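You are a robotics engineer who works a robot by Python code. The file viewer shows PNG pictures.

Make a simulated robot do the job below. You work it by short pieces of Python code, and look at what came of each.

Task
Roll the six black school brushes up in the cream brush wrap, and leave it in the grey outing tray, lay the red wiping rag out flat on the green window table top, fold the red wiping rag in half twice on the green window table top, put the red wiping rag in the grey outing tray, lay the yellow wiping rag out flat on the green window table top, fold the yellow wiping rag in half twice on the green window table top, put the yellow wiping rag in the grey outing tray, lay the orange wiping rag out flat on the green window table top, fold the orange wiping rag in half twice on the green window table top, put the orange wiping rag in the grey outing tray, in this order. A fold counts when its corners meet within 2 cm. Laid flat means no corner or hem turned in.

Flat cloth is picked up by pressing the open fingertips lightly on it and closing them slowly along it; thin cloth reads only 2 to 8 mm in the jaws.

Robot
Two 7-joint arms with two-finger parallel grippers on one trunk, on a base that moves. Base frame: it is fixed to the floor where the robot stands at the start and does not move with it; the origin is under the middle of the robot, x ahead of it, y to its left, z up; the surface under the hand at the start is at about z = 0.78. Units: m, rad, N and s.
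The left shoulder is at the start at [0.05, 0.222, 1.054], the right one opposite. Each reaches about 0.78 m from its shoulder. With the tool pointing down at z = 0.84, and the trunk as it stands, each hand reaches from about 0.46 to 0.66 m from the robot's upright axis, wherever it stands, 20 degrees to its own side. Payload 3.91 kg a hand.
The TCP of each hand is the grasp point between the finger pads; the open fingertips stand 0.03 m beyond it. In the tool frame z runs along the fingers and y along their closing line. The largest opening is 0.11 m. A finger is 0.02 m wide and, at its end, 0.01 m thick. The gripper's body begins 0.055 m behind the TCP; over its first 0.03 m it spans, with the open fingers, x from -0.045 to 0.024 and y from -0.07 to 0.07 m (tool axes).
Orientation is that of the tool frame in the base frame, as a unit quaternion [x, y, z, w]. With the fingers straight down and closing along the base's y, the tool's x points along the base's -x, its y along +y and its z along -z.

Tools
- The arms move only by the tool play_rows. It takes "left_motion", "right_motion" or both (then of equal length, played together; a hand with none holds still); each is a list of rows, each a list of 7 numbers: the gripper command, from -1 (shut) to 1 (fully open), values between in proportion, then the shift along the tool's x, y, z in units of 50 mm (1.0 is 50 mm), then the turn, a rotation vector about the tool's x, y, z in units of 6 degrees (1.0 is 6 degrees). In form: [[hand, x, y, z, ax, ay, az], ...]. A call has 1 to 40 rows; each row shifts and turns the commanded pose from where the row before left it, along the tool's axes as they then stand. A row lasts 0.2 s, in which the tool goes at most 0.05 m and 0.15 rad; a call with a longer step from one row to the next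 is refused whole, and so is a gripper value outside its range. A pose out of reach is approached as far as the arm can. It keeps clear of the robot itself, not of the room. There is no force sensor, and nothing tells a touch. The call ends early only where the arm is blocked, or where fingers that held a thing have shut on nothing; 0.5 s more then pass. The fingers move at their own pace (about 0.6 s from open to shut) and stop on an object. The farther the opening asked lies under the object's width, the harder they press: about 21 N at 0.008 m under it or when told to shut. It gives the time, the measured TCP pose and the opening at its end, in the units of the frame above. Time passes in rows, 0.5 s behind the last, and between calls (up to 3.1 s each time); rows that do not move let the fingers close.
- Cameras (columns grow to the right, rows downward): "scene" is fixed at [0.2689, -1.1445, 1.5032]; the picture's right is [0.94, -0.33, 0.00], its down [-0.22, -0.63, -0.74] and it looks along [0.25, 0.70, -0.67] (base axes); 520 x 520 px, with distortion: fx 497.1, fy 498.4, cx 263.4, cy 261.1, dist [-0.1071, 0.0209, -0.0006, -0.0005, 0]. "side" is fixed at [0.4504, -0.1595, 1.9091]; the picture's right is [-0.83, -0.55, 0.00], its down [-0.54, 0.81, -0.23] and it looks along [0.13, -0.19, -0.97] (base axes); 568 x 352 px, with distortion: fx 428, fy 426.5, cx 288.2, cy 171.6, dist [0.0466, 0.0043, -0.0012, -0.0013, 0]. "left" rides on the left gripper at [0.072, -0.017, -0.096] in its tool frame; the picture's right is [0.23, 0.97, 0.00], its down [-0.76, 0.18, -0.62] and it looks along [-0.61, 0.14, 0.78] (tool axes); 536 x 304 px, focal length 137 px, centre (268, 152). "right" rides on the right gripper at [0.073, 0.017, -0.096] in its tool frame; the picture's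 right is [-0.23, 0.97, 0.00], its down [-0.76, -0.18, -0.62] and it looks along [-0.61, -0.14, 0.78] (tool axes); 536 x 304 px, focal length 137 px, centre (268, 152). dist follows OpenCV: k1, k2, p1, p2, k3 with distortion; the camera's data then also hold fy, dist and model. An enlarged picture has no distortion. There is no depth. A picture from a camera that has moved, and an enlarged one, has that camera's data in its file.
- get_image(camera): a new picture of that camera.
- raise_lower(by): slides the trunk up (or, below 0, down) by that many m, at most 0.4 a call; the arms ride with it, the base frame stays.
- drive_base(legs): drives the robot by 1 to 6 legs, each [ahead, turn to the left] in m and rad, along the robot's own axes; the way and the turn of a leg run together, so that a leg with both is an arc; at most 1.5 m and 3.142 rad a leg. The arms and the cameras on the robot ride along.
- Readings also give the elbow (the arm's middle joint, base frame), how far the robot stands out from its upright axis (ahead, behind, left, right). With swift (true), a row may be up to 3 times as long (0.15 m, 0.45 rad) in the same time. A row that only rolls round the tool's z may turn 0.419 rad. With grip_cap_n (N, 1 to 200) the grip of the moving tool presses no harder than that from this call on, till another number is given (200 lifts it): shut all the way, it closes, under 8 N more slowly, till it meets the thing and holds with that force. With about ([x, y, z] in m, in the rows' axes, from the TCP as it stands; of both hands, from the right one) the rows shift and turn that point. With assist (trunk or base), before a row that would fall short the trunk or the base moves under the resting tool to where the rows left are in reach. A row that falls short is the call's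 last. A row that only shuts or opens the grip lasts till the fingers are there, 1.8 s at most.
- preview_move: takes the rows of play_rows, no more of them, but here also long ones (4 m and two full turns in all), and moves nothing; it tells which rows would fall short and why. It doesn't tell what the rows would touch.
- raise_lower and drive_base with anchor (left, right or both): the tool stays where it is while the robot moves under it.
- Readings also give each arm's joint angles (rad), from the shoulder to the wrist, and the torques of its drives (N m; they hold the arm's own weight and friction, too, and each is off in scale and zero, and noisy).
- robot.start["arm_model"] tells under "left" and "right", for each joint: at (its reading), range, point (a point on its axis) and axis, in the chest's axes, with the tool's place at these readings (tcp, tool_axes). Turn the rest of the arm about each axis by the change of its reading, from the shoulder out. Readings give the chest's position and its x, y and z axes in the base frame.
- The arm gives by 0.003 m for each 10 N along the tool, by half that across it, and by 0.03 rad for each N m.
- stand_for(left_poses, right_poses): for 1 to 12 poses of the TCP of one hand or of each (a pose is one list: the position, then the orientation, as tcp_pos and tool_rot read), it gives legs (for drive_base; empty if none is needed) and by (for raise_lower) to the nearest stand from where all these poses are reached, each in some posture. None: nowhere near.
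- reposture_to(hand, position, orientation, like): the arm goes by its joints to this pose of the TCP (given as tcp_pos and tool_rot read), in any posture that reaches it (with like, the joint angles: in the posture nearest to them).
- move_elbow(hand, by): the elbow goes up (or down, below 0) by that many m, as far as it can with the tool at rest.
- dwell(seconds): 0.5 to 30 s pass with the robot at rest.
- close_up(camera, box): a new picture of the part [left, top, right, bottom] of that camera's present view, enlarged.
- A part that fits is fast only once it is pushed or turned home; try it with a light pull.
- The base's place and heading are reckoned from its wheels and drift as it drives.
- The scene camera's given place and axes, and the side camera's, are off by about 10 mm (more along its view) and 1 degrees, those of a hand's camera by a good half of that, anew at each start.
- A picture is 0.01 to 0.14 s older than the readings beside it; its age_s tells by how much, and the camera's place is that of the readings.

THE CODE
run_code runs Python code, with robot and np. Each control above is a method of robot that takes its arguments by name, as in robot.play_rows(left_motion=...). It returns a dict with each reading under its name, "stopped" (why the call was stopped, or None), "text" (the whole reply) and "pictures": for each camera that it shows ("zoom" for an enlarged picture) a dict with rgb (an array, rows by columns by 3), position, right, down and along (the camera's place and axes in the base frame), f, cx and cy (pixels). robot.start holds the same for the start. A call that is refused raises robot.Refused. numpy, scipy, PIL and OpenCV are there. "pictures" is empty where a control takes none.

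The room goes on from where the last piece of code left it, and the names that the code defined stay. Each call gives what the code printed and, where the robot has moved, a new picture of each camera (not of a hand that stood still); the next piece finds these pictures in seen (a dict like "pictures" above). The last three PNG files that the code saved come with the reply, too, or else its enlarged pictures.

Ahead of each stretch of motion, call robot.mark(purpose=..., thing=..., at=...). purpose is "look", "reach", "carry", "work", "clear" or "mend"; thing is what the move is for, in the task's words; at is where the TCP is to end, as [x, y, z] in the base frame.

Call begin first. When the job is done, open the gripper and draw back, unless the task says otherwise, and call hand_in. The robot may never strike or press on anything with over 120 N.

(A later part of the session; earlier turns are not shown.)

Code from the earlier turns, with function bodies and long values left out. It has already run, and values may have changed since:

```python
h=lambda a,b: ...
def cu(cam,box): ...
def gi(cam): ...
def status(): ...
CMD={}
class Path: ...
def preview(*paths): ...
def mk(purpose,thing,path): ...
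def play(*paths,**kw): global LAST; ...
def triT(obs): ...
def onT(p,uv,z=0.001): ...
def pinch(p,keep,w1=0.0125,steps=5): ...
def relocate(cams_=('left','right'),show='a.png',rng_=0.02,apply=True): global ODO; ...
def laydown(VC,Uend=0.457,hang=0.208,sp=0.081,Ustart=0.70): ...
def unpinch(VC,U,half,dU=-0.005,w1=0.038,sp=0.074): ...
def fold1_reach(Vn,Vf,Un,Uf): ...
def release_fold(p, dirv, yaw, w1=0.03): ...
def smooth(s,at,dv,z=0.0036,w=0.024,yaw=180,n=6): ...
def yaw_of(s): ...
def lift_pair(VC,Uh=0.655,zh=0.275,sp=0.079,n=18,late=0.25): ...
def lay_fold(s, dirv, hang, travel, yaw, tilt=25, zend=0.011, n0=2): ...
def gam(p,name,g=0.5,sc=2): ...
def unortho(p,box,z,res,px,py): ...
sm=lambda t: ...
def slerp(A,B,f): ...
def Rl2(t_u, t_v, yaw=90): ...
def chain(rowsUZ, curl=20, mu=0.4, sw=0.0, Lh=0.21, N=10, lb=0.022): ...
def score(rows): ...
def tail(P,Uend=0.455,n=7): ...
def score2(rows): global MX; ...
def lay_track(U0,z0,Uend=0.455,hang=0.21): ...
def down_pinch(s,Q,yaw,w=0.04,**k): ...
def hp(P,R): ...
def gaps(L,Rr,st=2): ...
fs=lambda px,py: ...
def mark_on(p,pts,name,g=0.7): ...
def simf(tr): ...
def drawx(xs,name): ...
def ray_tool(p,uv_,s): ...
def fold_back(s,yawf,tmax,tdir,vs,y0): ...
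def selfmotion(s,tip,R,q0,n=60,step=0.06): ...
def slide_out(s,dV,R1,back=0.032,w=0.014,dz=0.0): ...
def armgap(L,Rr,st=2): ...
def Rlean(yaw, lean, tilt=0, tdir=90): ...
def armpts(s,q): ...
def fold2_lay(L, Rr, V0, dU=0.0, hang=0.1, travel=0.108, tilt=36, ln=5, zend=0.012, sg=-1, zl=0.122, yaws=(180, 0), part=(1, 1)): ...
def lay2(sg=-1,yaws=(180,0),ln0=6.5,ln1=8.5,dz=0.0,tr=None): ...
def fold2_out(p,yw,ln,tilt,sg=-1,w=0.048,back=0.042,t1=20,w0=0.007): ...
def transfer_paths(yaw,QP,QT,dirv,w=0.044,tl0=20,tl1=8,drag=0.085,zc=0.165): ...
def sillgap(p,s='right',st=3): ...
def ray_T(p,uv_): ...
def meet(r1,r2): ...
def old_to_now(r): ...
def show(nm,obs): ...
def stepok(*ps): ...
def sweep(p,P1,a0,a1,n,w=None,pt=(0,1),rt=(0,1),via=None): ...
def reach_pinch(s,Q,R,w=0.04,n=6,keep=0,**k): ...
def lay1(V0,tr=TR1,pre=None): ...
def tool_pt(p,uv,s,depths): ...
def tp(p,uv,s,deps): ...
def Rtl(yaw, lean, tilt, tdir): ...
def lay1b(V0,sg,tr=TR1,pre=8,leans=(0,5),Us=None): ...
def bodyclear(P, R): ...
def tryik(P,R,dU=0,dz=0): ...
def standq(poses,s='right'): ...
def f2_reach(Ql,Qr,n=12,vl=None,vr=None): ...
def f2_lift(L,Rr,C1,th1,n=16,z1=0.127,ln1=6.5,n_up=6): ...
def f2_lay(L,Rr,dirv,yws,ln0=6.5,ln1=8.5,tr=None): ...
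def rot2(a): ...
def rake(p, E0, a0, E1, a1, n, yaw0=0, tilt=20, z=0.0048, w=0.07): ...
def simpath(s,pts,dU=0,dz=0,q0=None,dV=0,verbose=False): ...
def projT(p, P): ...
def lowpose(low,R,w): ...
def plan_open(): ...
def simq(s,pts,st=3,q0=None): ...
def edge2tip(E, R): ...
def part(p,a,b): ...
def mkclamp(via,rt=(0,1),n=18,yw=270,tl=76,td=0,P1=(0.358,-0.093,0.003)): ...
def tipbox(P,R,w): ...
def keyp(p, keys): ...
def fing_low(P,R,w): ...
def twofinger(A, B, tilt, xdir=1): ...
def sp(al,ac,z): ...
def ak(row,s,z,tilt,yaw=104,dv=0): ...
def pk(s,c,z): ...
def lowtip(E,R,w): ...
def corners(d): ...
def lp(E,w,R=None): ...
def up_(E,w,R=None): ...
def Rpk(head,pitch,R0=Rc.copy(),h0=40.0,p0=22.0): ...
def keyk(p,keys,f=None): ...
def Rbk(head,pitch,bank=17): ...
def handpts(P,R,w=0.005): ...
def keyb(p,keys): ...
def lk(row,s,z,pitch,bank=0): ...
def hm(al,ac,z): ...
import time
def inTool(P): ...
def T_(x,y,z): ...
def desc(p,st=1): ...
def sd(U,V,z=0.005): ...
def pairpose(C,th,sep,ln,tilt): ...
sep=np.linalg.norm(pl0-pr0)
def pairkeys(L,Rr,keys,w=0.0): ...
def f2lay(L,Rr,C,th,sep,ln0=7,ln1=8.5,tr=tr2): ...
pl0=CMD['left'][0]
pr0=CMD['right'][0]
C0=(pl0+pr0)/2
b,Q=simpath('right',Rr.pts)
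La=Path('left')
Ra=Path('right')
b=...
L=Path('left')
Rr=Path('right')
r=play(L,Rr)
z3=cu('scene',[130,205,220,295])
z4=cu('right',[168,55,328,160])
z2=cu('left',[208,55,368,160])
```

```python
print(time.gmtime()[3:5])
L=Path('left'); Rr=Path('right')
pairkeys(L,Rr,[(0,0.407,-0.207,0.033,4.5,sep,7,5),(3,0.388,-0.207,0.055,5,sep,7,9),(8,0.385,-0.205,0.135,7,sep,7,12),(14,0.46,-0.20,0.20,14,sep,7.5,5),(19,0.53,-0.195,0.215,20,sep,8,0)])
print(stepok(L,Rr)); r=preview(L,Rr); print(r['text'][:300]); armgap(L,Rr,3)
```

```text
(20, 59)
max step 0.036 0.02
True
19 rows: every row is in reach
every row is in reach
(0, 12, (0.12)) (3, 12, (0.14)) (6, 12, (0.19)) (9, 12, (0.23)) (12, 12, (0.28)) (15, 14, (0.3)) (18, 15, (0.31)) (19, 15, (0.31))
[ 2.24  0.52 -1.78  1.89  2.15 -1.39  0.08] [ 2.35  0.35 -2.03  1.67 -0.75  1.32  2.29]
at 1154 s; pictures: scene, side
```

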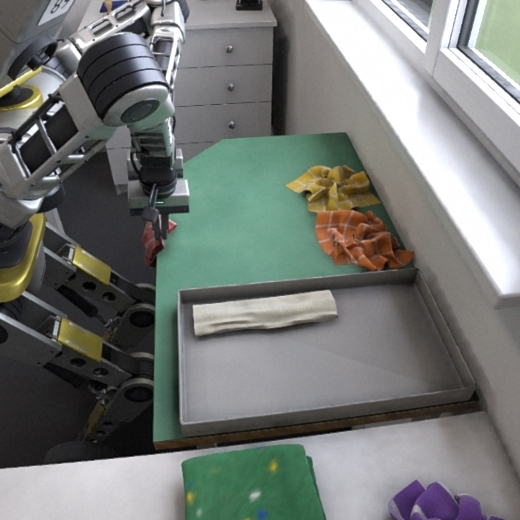

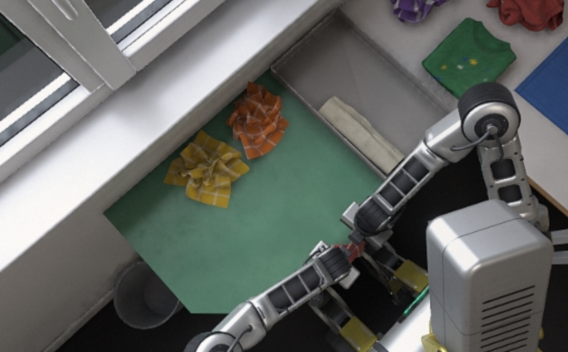

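```python
L=Path('left'); Rr=Path('right')
pairkeys(L,Rr,[(0,0.407,-0.207,0.033,4.5,sep,7,5),(3,0.388,-0.207,0.055,5,sep,7,9),(8,0.385,-0.205,0.135,6,sep,7,12),(14,0.465,-0.195,0.20,7,sep,7.5,5),(19,0.55,-0.185,0.215,6,sep,8,0)])
assert stepok(L,Rr); r=preview(L,Rr); assert 'every row' in r['text']
mk('mend','red wiping rag',L)
r=play(L,Rr)
z3=cu('scene',[190,110,290,210]); gam(z3,'a.png',0.5,2)
z4=cu('right',[218,70,318,135]); gam(z4,'b.png',0.5,2)
z2=cu('left',[218,70,318,135]); gam(z2,'c.png',0.6,2)
```

```text
max step 0.027 0.02
19 rows: every row is in reach
left tip [ 0.5449 -0.1415  0.216 ] err mm [-0.5  0.4  1. ] rot err [ 0.2 -0.1 -0.2] w 0.0034 q [ 2.16  0.53 -1.75  1.77  2.13 -1.46 -0.27] tq [10.88, 0.19, 4.83, -2.76]
right tip [ 0.5548 -0.228   0.2142] err mm [ 0.3  0.1 -0.8] rot err [-0.  -0.2 -0. ] w 0.0034 q [ 2.36  0.32 -2.04  1.65 -0.76  1.28  2.53] tq [11.44, 0.89, 4.53, -2.95]
at 1159 s; pictures: scene, right, left, side, a.png, b.png, c.png
```

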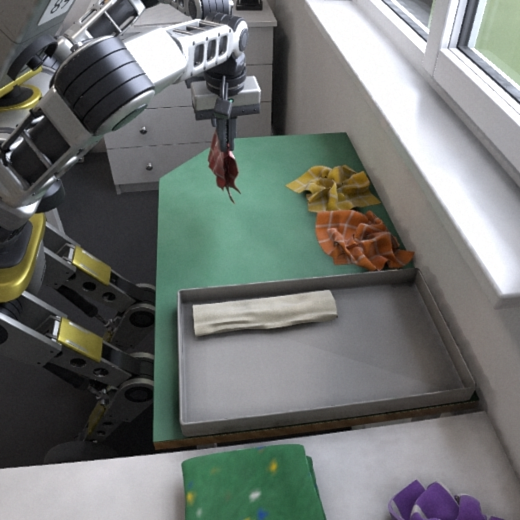

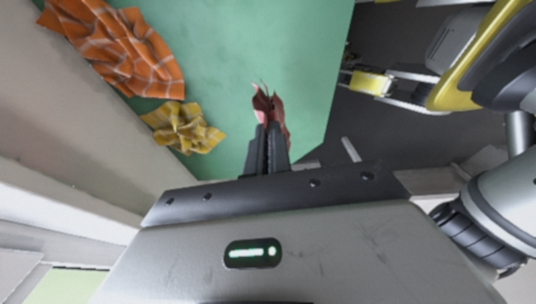

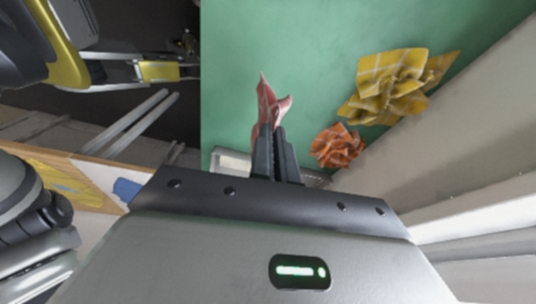

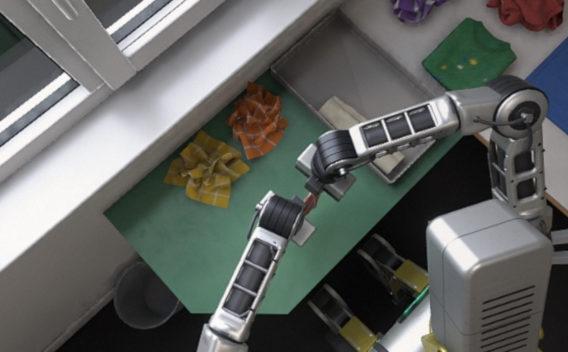

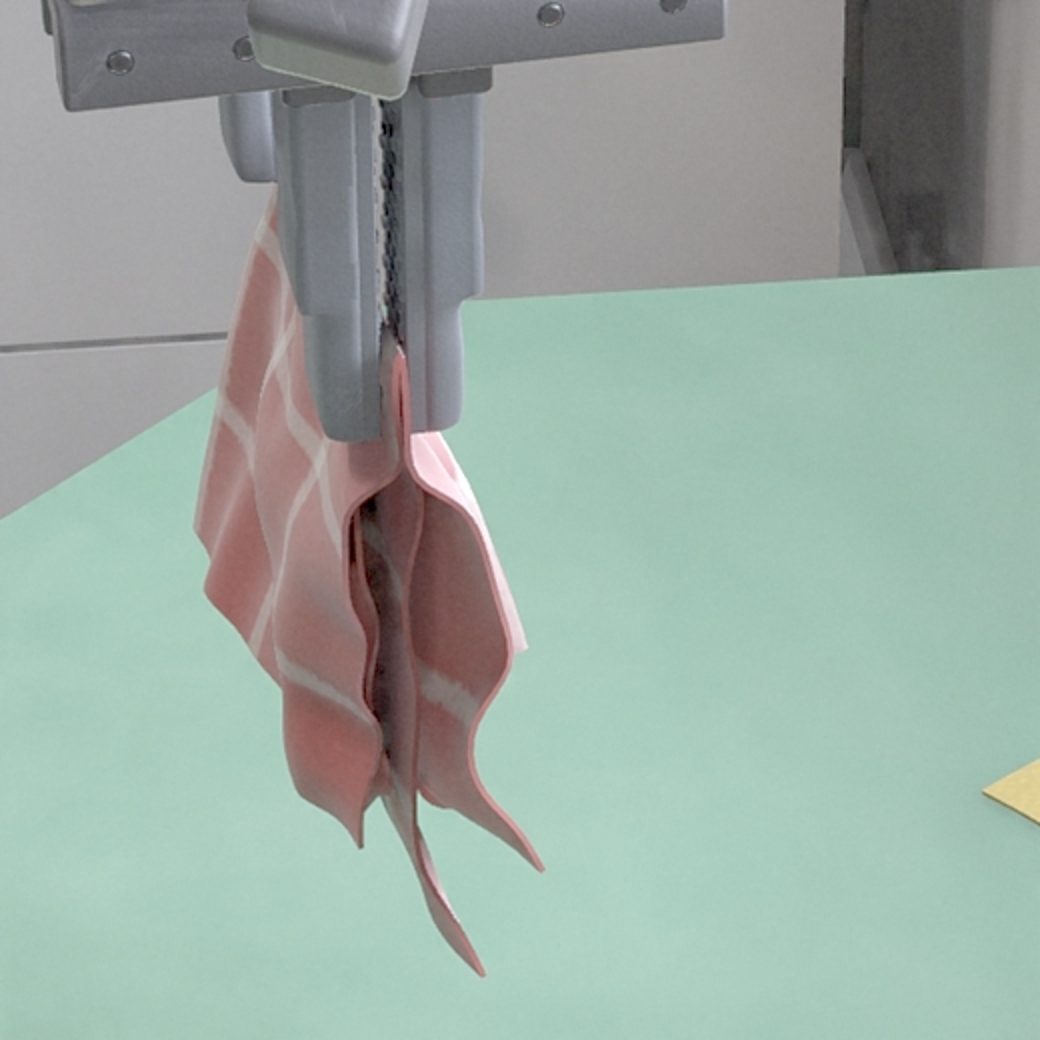

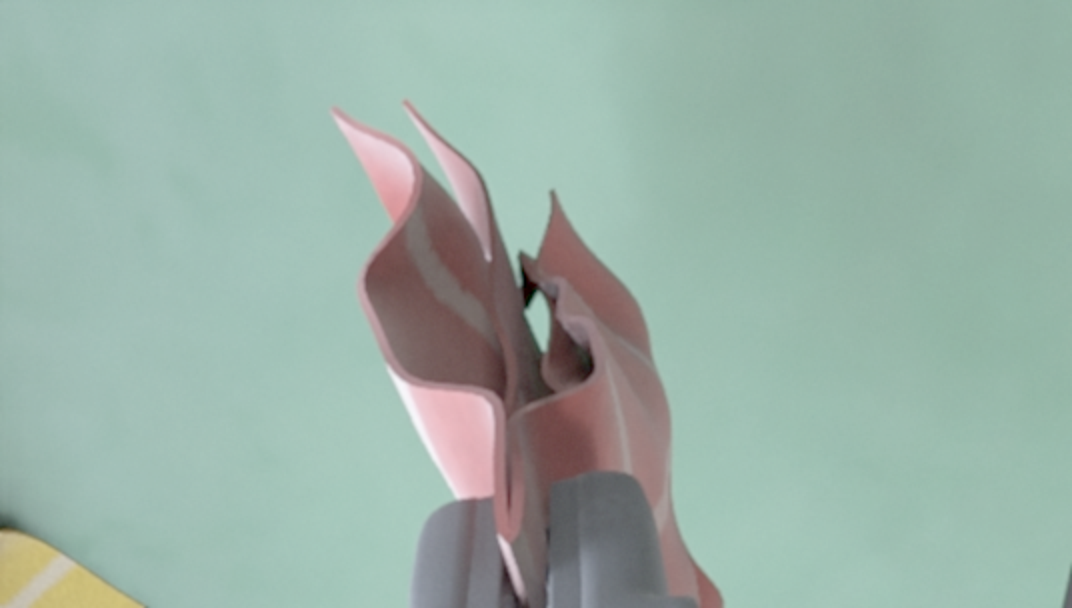

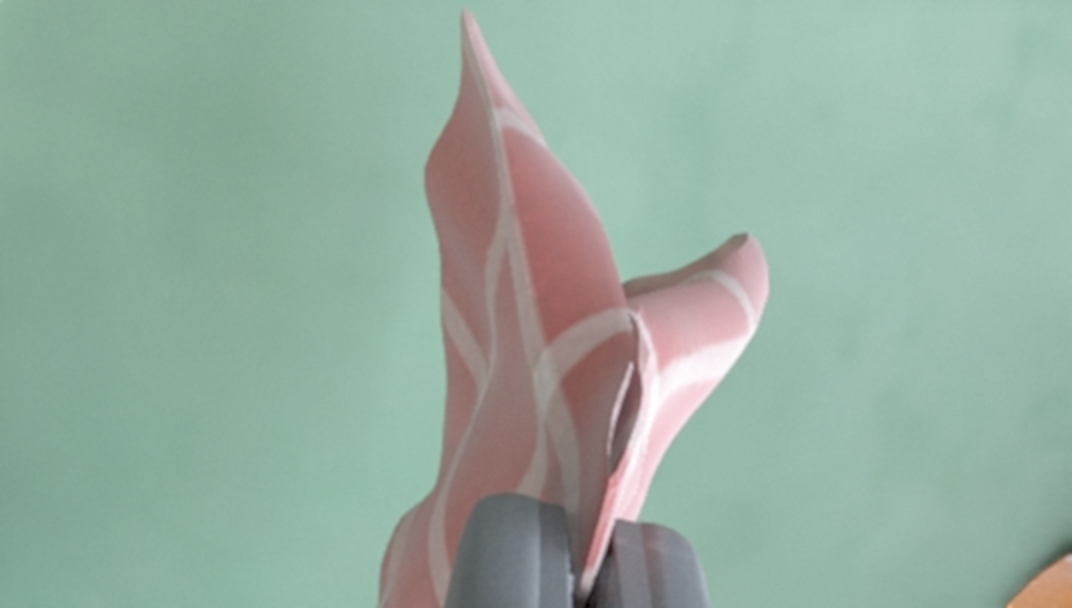

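```python
P0,R0,w0=CMD['right']; Pl,Rl0,_=CMD['left']
Rr=Path('right'); L=Path('left')
e=np.array([-np.sin(np.radians(6)),np.cos(np.radians(6)),0])
Rr.add(P0,R0,0.014).add(P0-e*0.004+[0,0,0.001],R0,0.022).add(P0-e*0.018+[0,0,0.003],R0,0.022)
Rr.to(P0-e*0.062+[0,0,-0.062],Rlean(-84,40),0.02,n=9,via=[P0-e*0.058+[0,0,-0.01]])
L.to(Pl+[0,0,0.0],Rlean(96,17),0.0,n=6); L.wait(len(Rr.pts)-len(L.pts))
print(stepok(L,Rr)); r=preview(L,Rr); print(r['text'][:300]); armgap(L,Rr,3)
assert 'every row' in r['text']
mk('mend','red wiping rag',Rr)
r=play(L,Rr)
z3=cu('scene',[185,125,275,215]); gam(z3,'a.png',0.5,2)
z4=cu('right',[198,50,338,190]); gam(z4,'b.png',0.5,2)
z2=cu('left',[218,70,318,135]); gam(z2,'c.png',0.6,2)
```

```text
max step 0.062 0.014
True
12 rows: every row is in reach
every row is in reach
(0, 15, (0.31)) (3, 40, (0.31)) (6, 86, (0.31)) (9, 128, (0.31)) (12, 157, (0.31))
[ 2.12  0.64 -1.72  1.84  2.12 -1.35 -0.29] [ 2.07  0.87 -2.03  1.87 -0.71  0.96  2.15]
left tip [ 0.5448 -0.1408  0.2158] err mm [-0.7  1.2  0.8] rot err [ 0.1 -0.2 -0.2] w 0.0034 q [ 2.12  0.65 -1.71  1.85  2.12 -1.36 -0.29] tq [10.17, -1.07, 5.26, -2.31]
right tip [ 0.5606 -0.2897  0.1518] err mm [-0.4  0.1 -1.2] rot err [0.1 0.  0. ] w 0.0195 q [ 2.05  0.88 -2.02  1.87 -0.72  0.96  2.15] tq [11.6, -2.39, 6.29, -1.16]
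at 1164 s; pictures: scene, right, left, side, a.png, b.png, c.png
```

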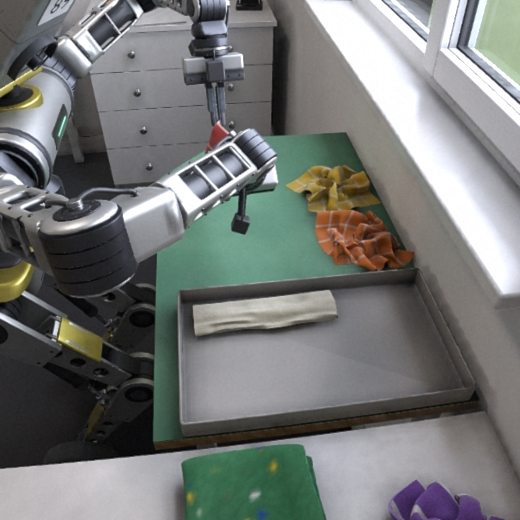

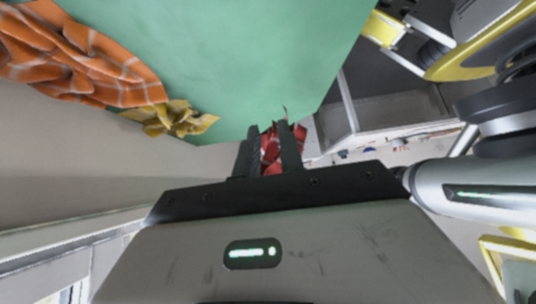

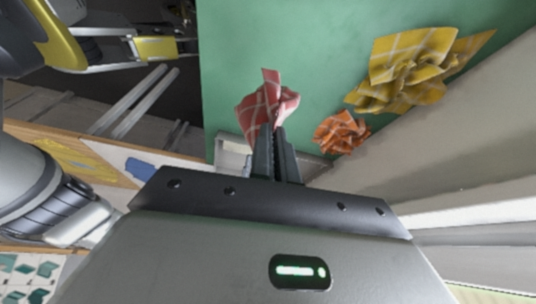

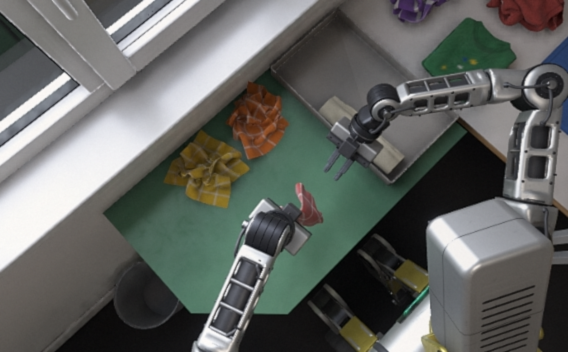

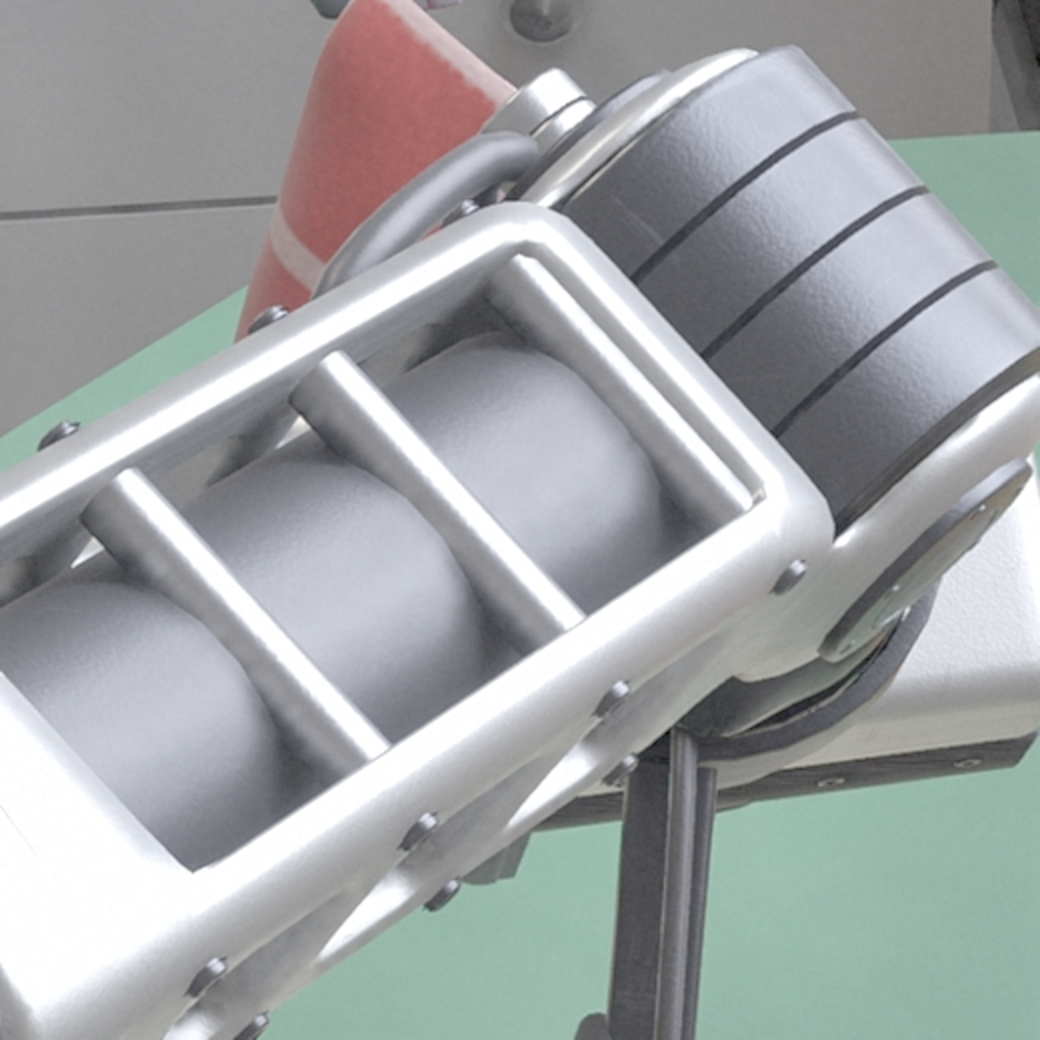

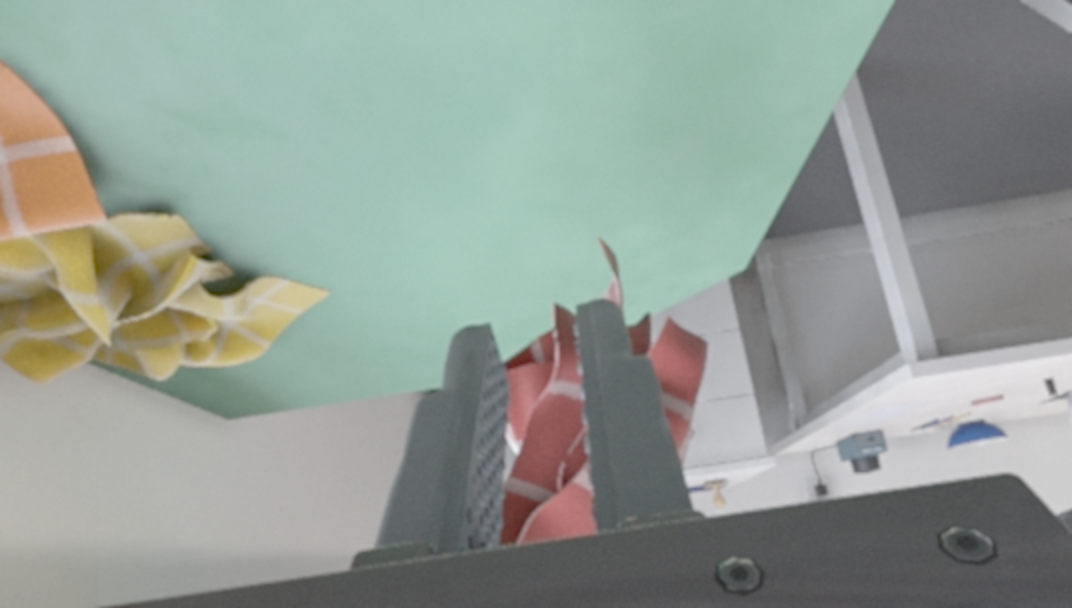

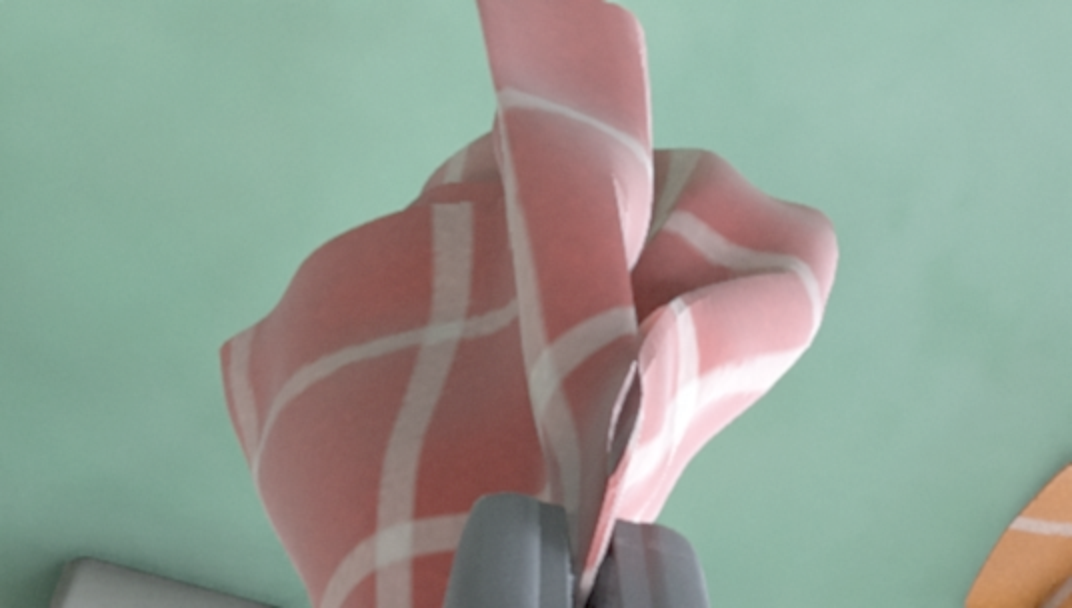

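```python
z5=cu('side',[280,170,340,235]); gam(z5,'a.png',0.6,2)
z4=cu('right',[255,95,320,160]); gam(z4,'b.png',0.6,2)
z2=cu('left',[218,55,318,145]); gam(z2,'c.png',0.6,2)
```

```text
at 1164 s; pictures: a.png, b.png, c.png
```

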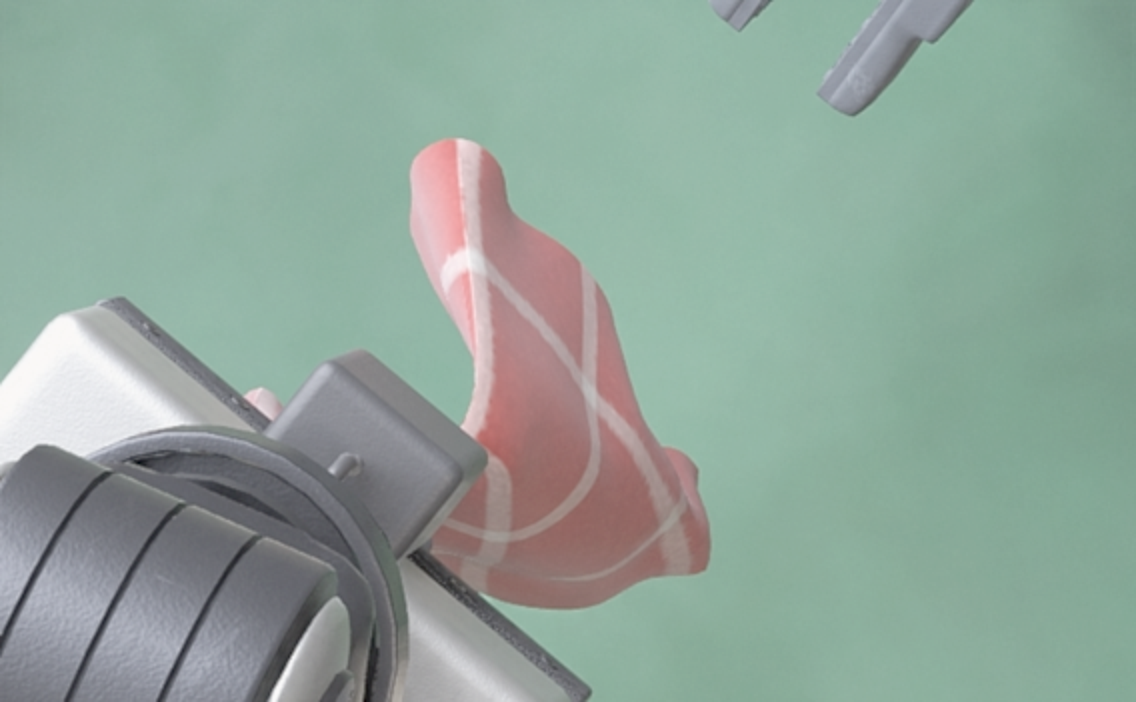

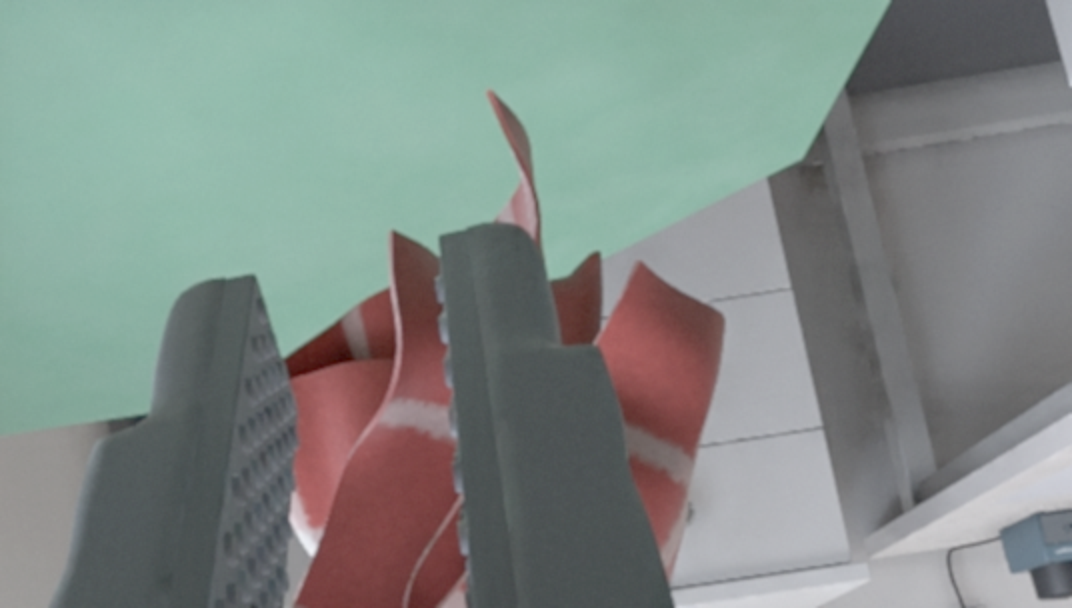

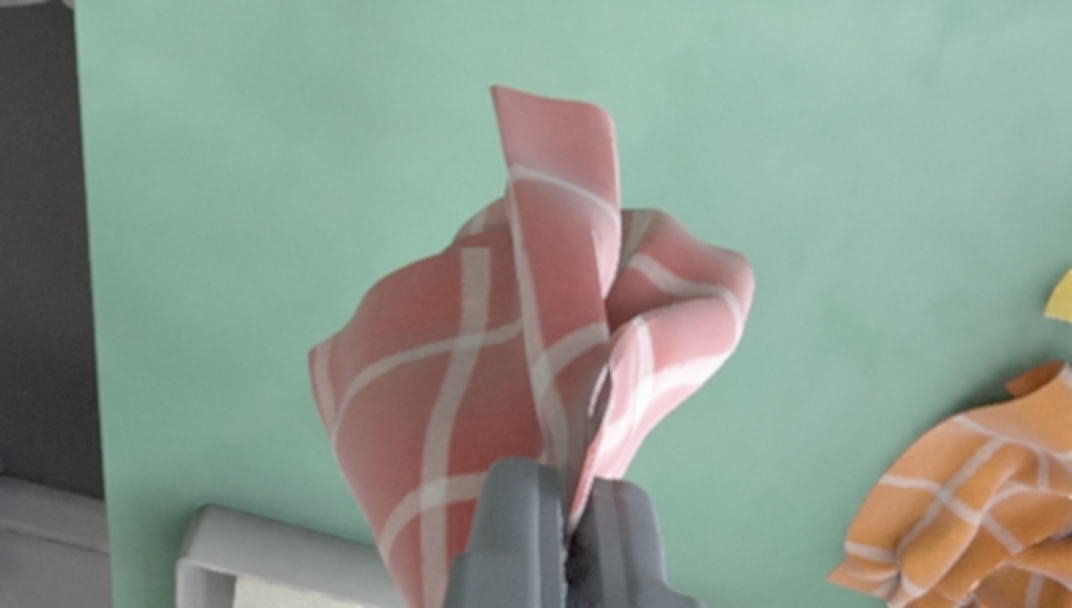

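```python
z4_old=z4; Pl_old=CMD['left'][0].copy()
Rr=Path('right'); L=Path('left')
n=14
L.to(np.array([0.56,-0.15,0.375]),Rlean(96,17),0.0,n=n)
Rr.to(np.array([0.565,-0.235,0.20]),Rlean(-84,112),0.026,n=n)
print(np.round(Rr.pts[-1][1],2))
print(stepok(L,Rr)); r=preview(L,Rr); print(r['text'][:600]); armgap(L,Rr,3)
b,Q=simpath('right',Rr.pts); print(b); print(np.round(Q[::2],2))
```

```text
[[-0.04 -0.99 -0.1 ]
 [ 0.37 -0.1   0.92]
 [-0.93  0.    0.37]]
max step 0.117 0.015
True
14 rows: every row is in reach
every row is in reach
(0, 157, (0.31)) (3, 175, (0.34)) (6, 208, (0.38)) (9, 250, (0.42)) (12, 287, (0.46)) (14, 303, (0.47))
[ 2.31  0.44 -1.59  1.33  2.31 -1.72 -0.41] [ 1.09  0.86 -1.44  1.7   0.28  0.98  1.04]
[]
[[ 2.06  0.88 -2.02  1.87 -0.72  0.96  2.15]
 [ 1.99  0.92 -1.98  1.87 -0.65  0.93  2.07]
 [ 1.87  0.97 -1.9   1.86 -0.52  0.89  1.92]
 [ 1.69  1.01 -1.8   1.84 -0.33  0.85  1.71]
 [ 1.49  1.   -1.67  1.8  -0.12  0.85  1.48]
 [ 1.31  0.96 -1.56  1.77  0.08  0.89  1.27]
 [ 1.17  0.91 -1.48  1.73  0.21  0.94  1.12]
 [ 1.09  0.86 -1.44  1.7   0.28  0.98  1.04]]
at 1164 s; pictures: scene, side
```

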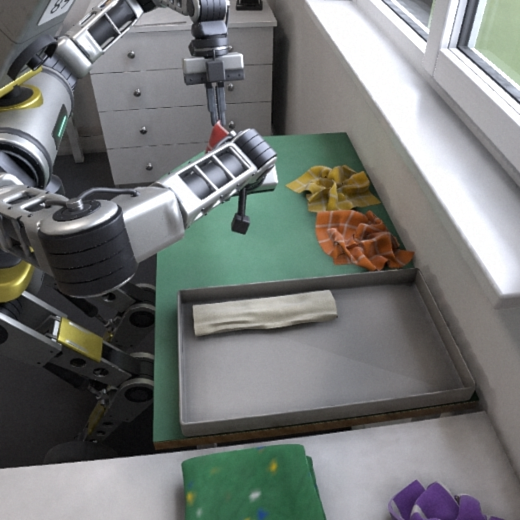

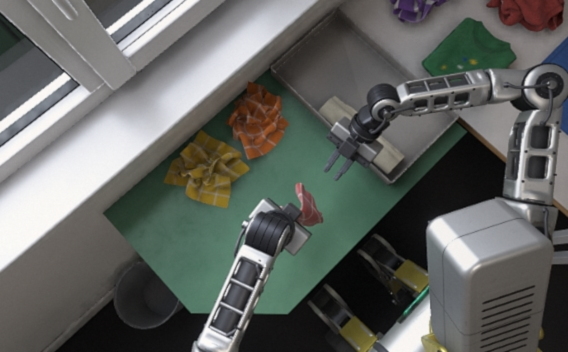

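```python
Rr=Path('right'); L=Path('left')
L.to(np.array([0.56,-0.15,0.395]),Rlean(96,17),0.0,n=n)
Rr.to(np.array([0.562,-0.225,0.225]),Rlean(-84,115),0.026,n=n)
assert stepok(L,Rr); r=preview(L,Rr); assert 'every row' in r['text']
mk('mend','red wiping rag',Rr)
r=play(L,Rr)
z3=cu('scene',[190,30,280,150]); gam(z3,'a.png',0.6,2)
z4=cu('right',[208,70,328,190]); gam(z4,'b.png',0.6,2)
z2=cu('left',[218,55,318,145]); gam(z2,'c.png',0.6,2)
```

```text
max step 0.122 0.017
14 rows: every row is in reach
left tip [ 0.5586 -0.15    0.396 ] err mm [-1.4  0.   1. ] rot err [ 0.1 -0.2 -0.2] w 0.0034 q [ 2.34  0.4  -1.58  1.25  2.33 -1.77 -0.43] tq [10.38, 0.6, 4.24, -2.53]
right tip [ 0.5622 -0.2248  0.224 ] err mm [ 0.2  0.2 -1. ] rot err [-0.  -0.   0.1] w 0.0254 q [ 1.1   0.84 -1.41  1.74  0.33  0.95  1.02] tq [12.18, 1.97, 6.69, 2.76]
at 1168 s; pictures: scene, right, left, side, a.png, b.png, c.png
```

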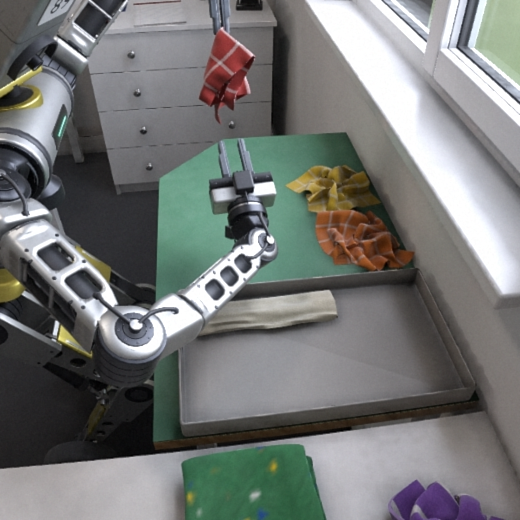

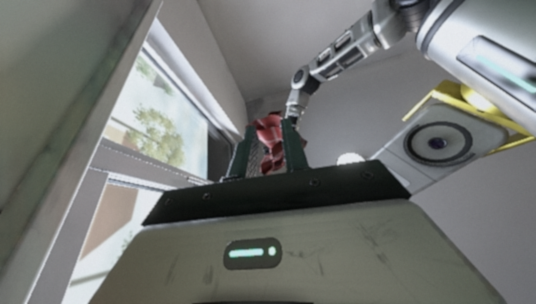

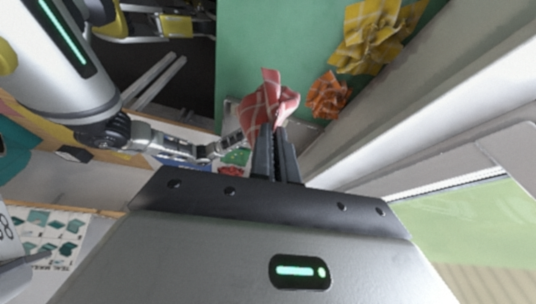

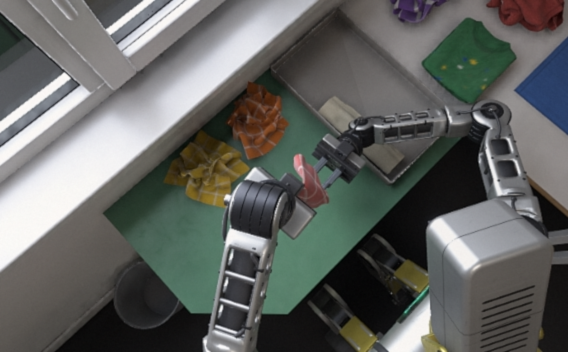

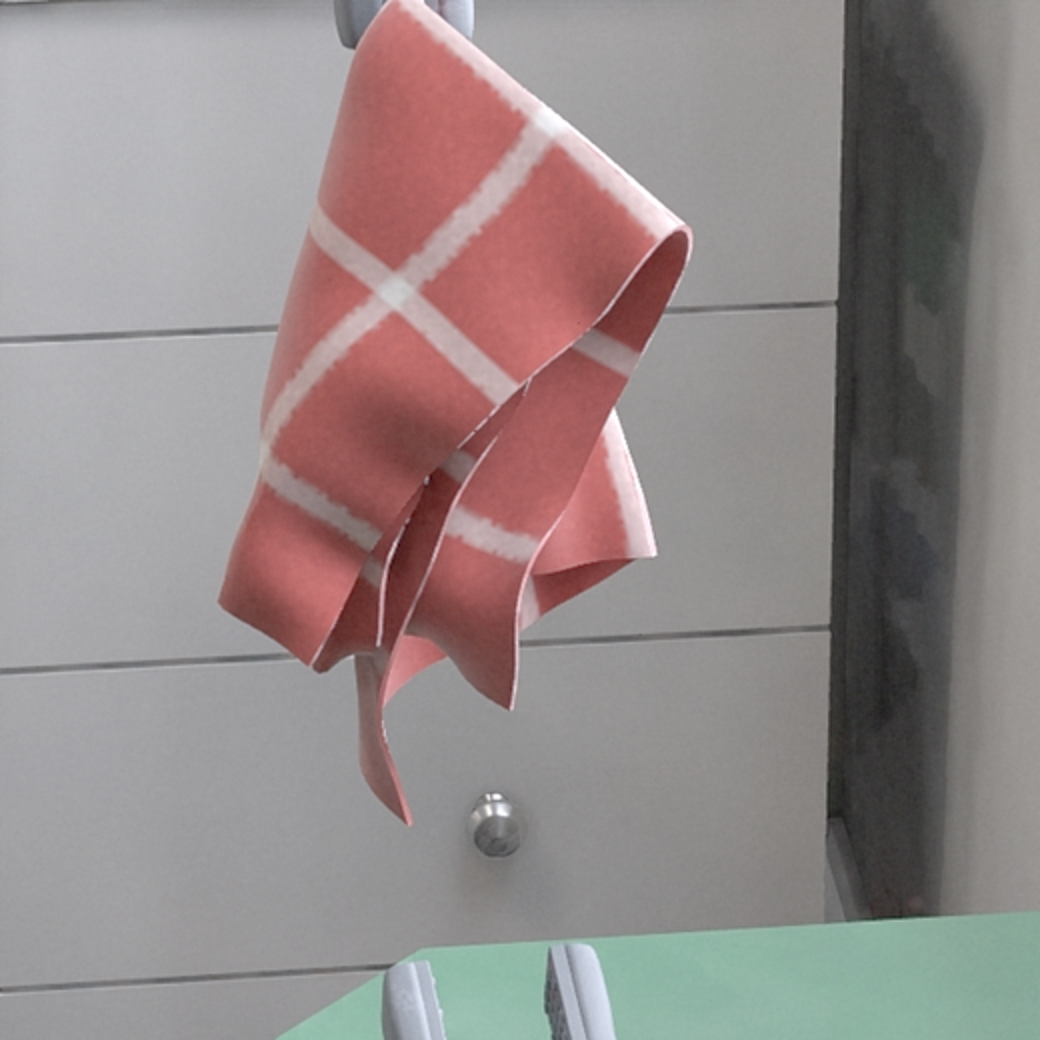

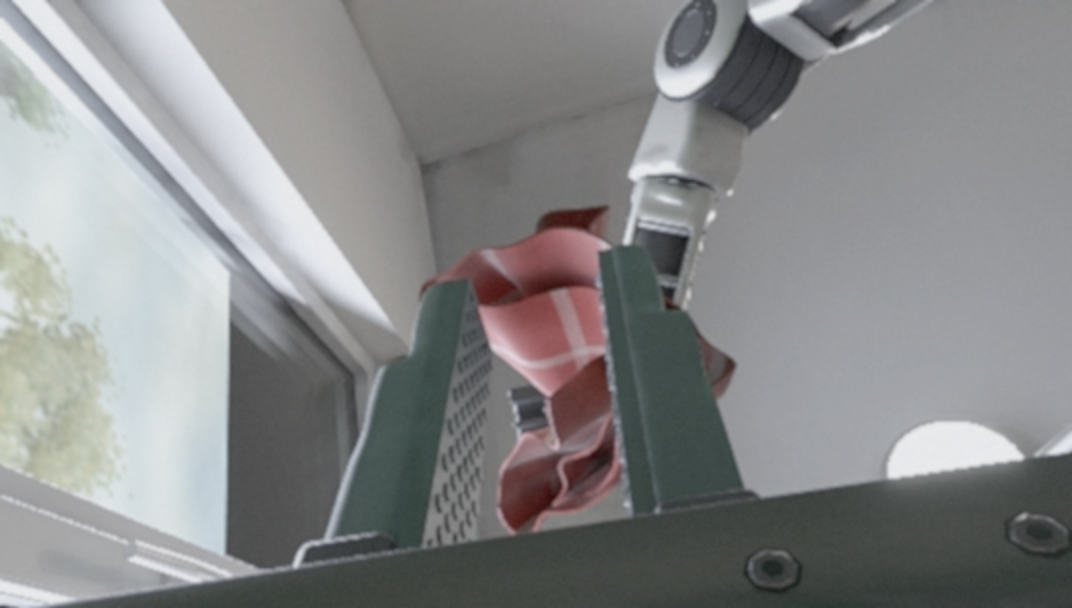

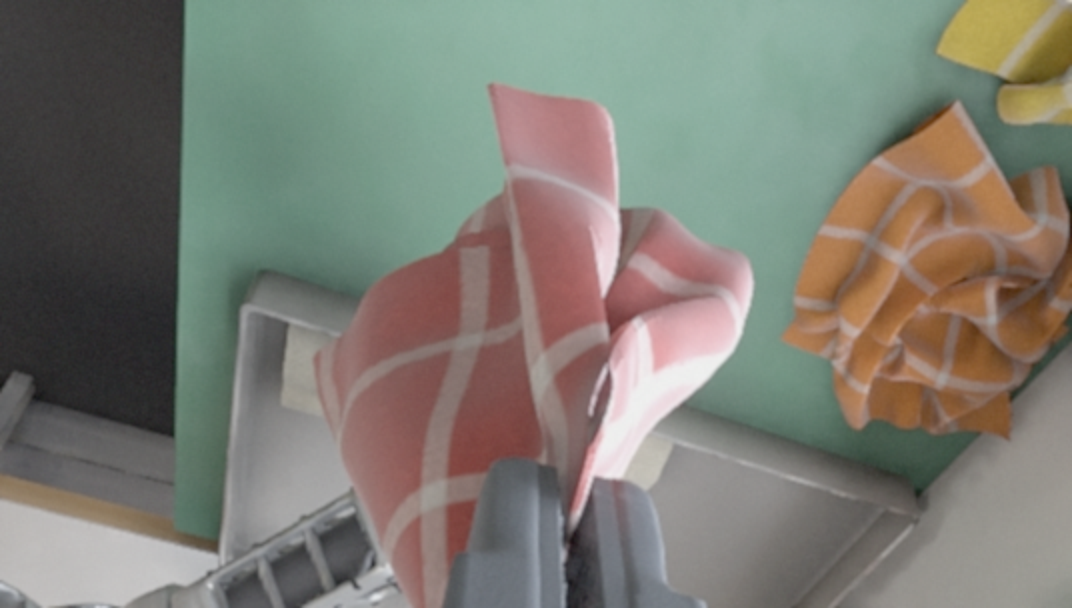

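```python
import time
print(status())
print({s:(np.round(CMD[s][0],4),CMD[s][2]) for s in CMD})
```

```text
left tcp [ 0.5576 -0.1413  1.2037] tip [ 0.5586 -0.15    1.175 ] z [ 0.03 -0.29 -0.96] yaw 95.7 w 0.0034 q [ 2.34  0.4  -1.58  1.25  2.33 -1.77 -0.43] tq [10.38, 0.6, 4.24, -2.53, -0.11, 0.3, -0.12] elb z 1.245
right tcp [ 0.5651 -0.2519  0.9903] tip [ 0.5622 -0.2248  1.003 ] z [-0.1   0.9   0.42] yaw 96.0 w 0.0254 q [ 1.1   0.84 -1.41  1.74  0.33  0.95  1.02] tq [12.18, 1.97, 6.69, 2.76, 0.51, 0.35, 0.1] elb z 0.956
t 1167.6 stopped None chest [ 0.149  -0.2052  1.0498]
None
{'left': (array([ 0.56 , -0.15 ,  0.395]), np.float64(0.0)), 'right': (array([ 0.562, -0.225,  0.225]), np.float64(0.026))}
at 1168 s; pictures: none, as the robot has not moved
```

```python
ps=gi('scene'); pr=gi('right'); pl=gi('left'); pd=gi('side')
z3=cu('scene',[170,20,300,170])
gam(z3,'a.png',0.7,2)
gam(pr,'b.png',0.7,2)
gam(ps,'c.png',0.8,2)
print(z3['rgb'].shape)
```

```text
(520, 520, 3)
at 1168 s; pictures: a.png, b.png, c.png
```

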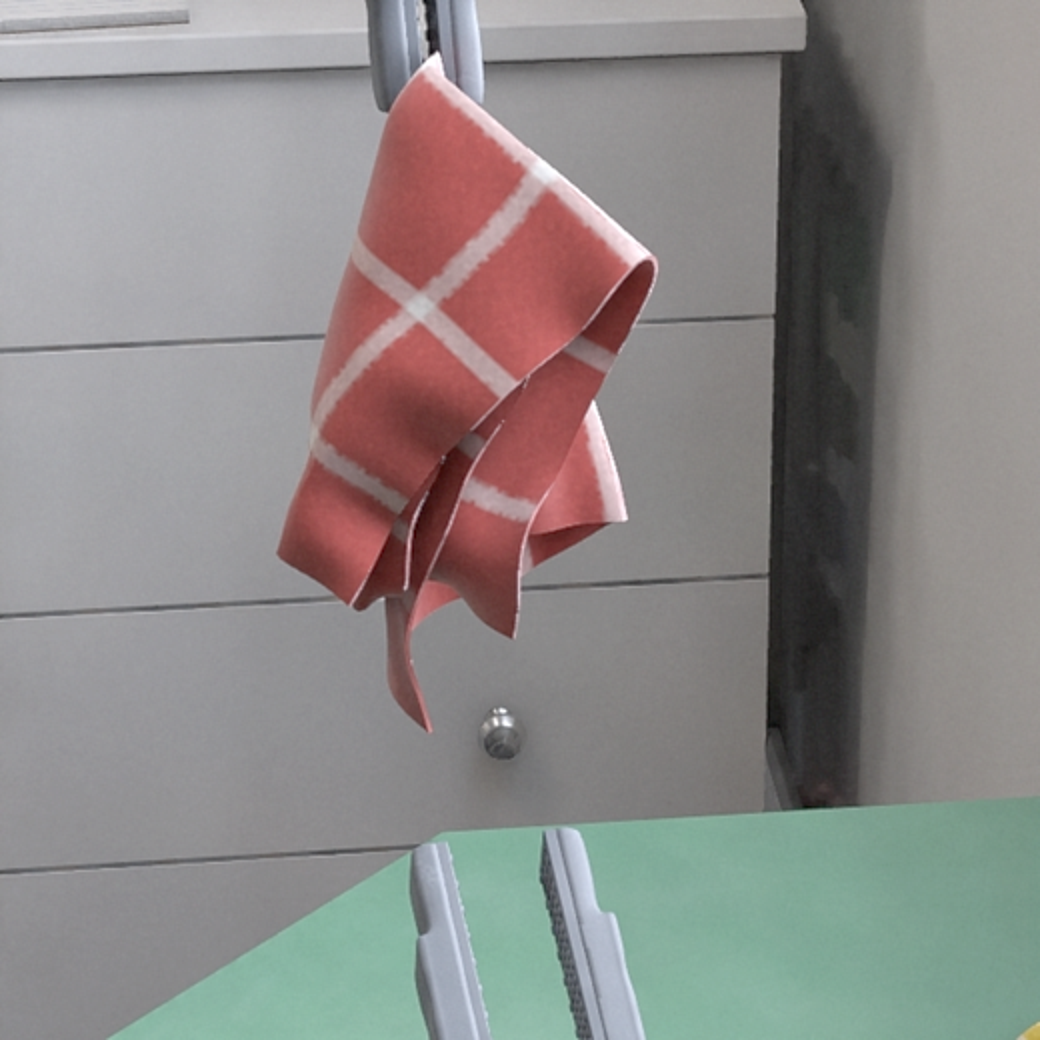

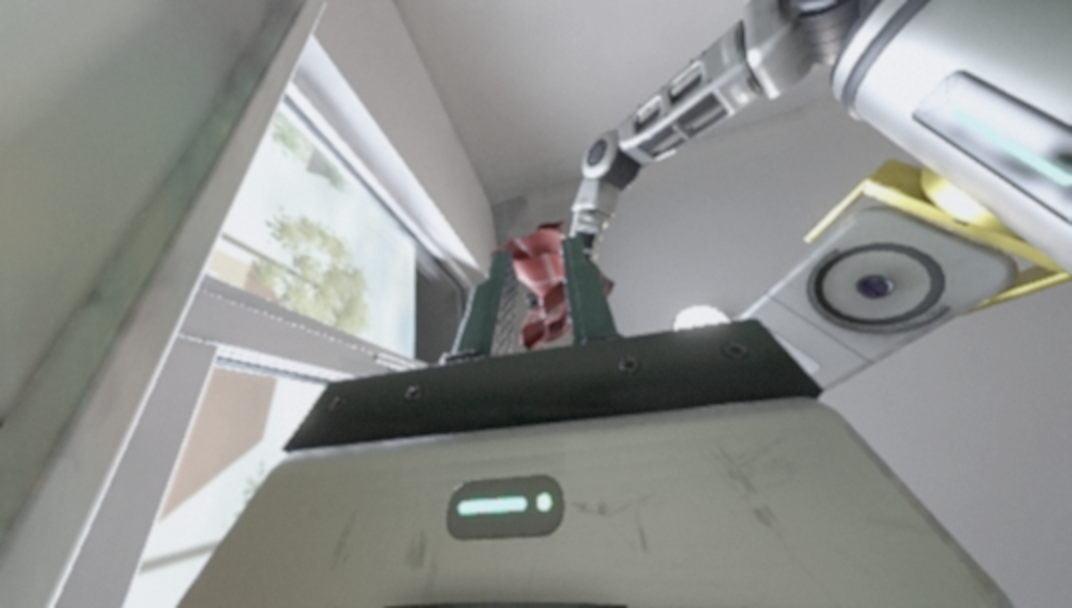

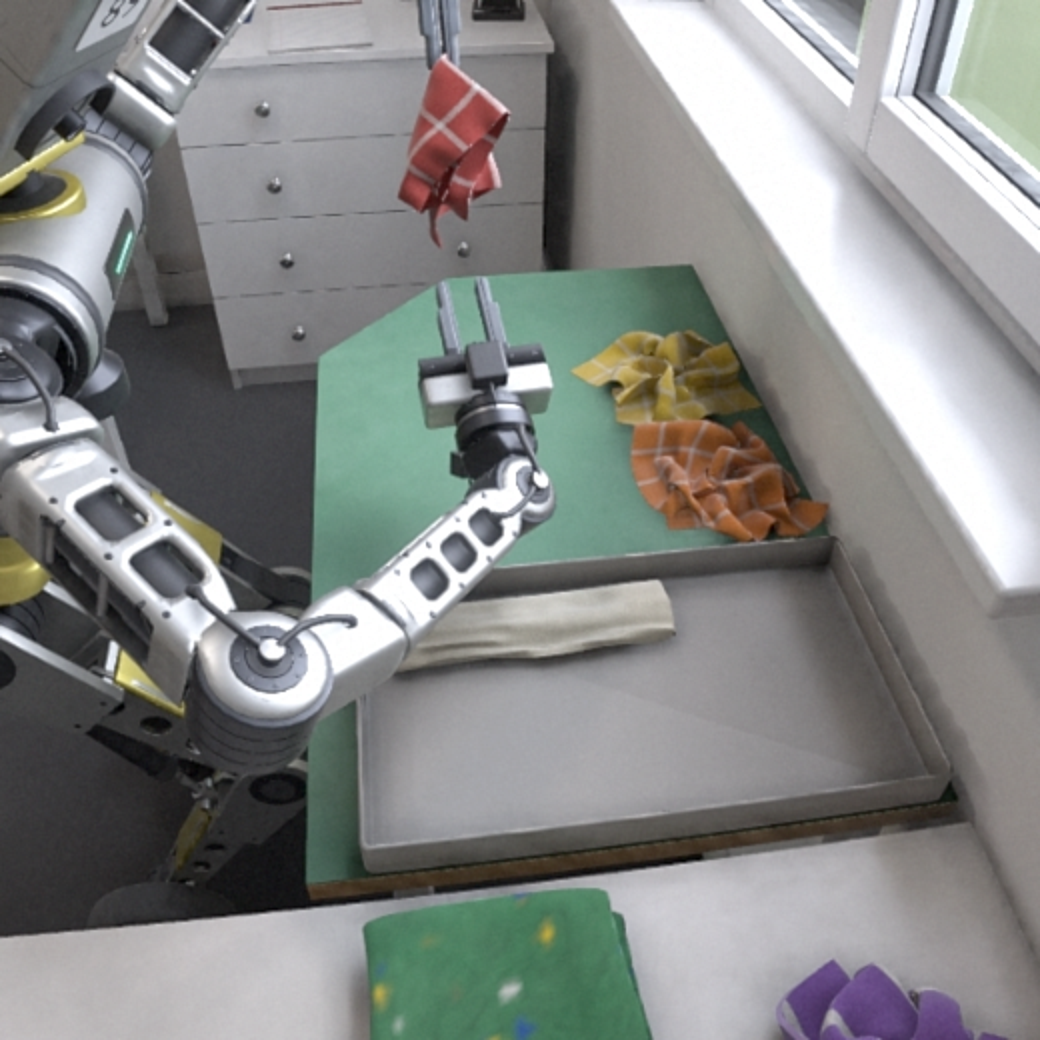

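```python
z4=cu('right',[235,100,315,180]); gam(z4,'a.png',0.7,2); print(z4['rgb'].shape)
z5=cu('left',[200,80,340,220]); gam(z5,'b.png',0.7,2); print(z5['rgb'].shape)
gam(z4_old,'c.png',0.7,2)
o,d=ray_T(z3,h(430,733)); print(o,d)
for V in [-0.20,-0.18,-0.16,-0.14,-0.12]:
    X=o+d*(V-o[1])/d[1]; print(np.round(X,4), np.round(2*np.array(projT(z4,X))), np.round(2*np.array(projT(z5,X))))
print(projT(z3,CMD['left'][0]),projT(z3,CMD['right'][0]))
```

```text
(304, 536, 3)
(304, 536, 3)
[ 0.5153 -1.0407  0.6997] [ 0.0348  0.8806 -0.4726]
[ 0.5485 -0.2     0.2485] [-171439.  447750.] [500.  55.]
[ 0.5493 -0.18    0.2378] [-62977. 475054.] [517.   2.]
[ 0.5501 -0.16    0.227 ] [ -7068. 479316.] [536. -55.]
[ 0.5509 -0.14    0.2163] [ 25742. 478799.] [ 555. -116.]
[ 0.5516 -0.12    0.2056] [ 47465. 481622.] [ 577. -182.]
[216.0745  58.0242] [244.655  425.9734]
at 1168 s; pictures: a.png, b.png, c.png
```

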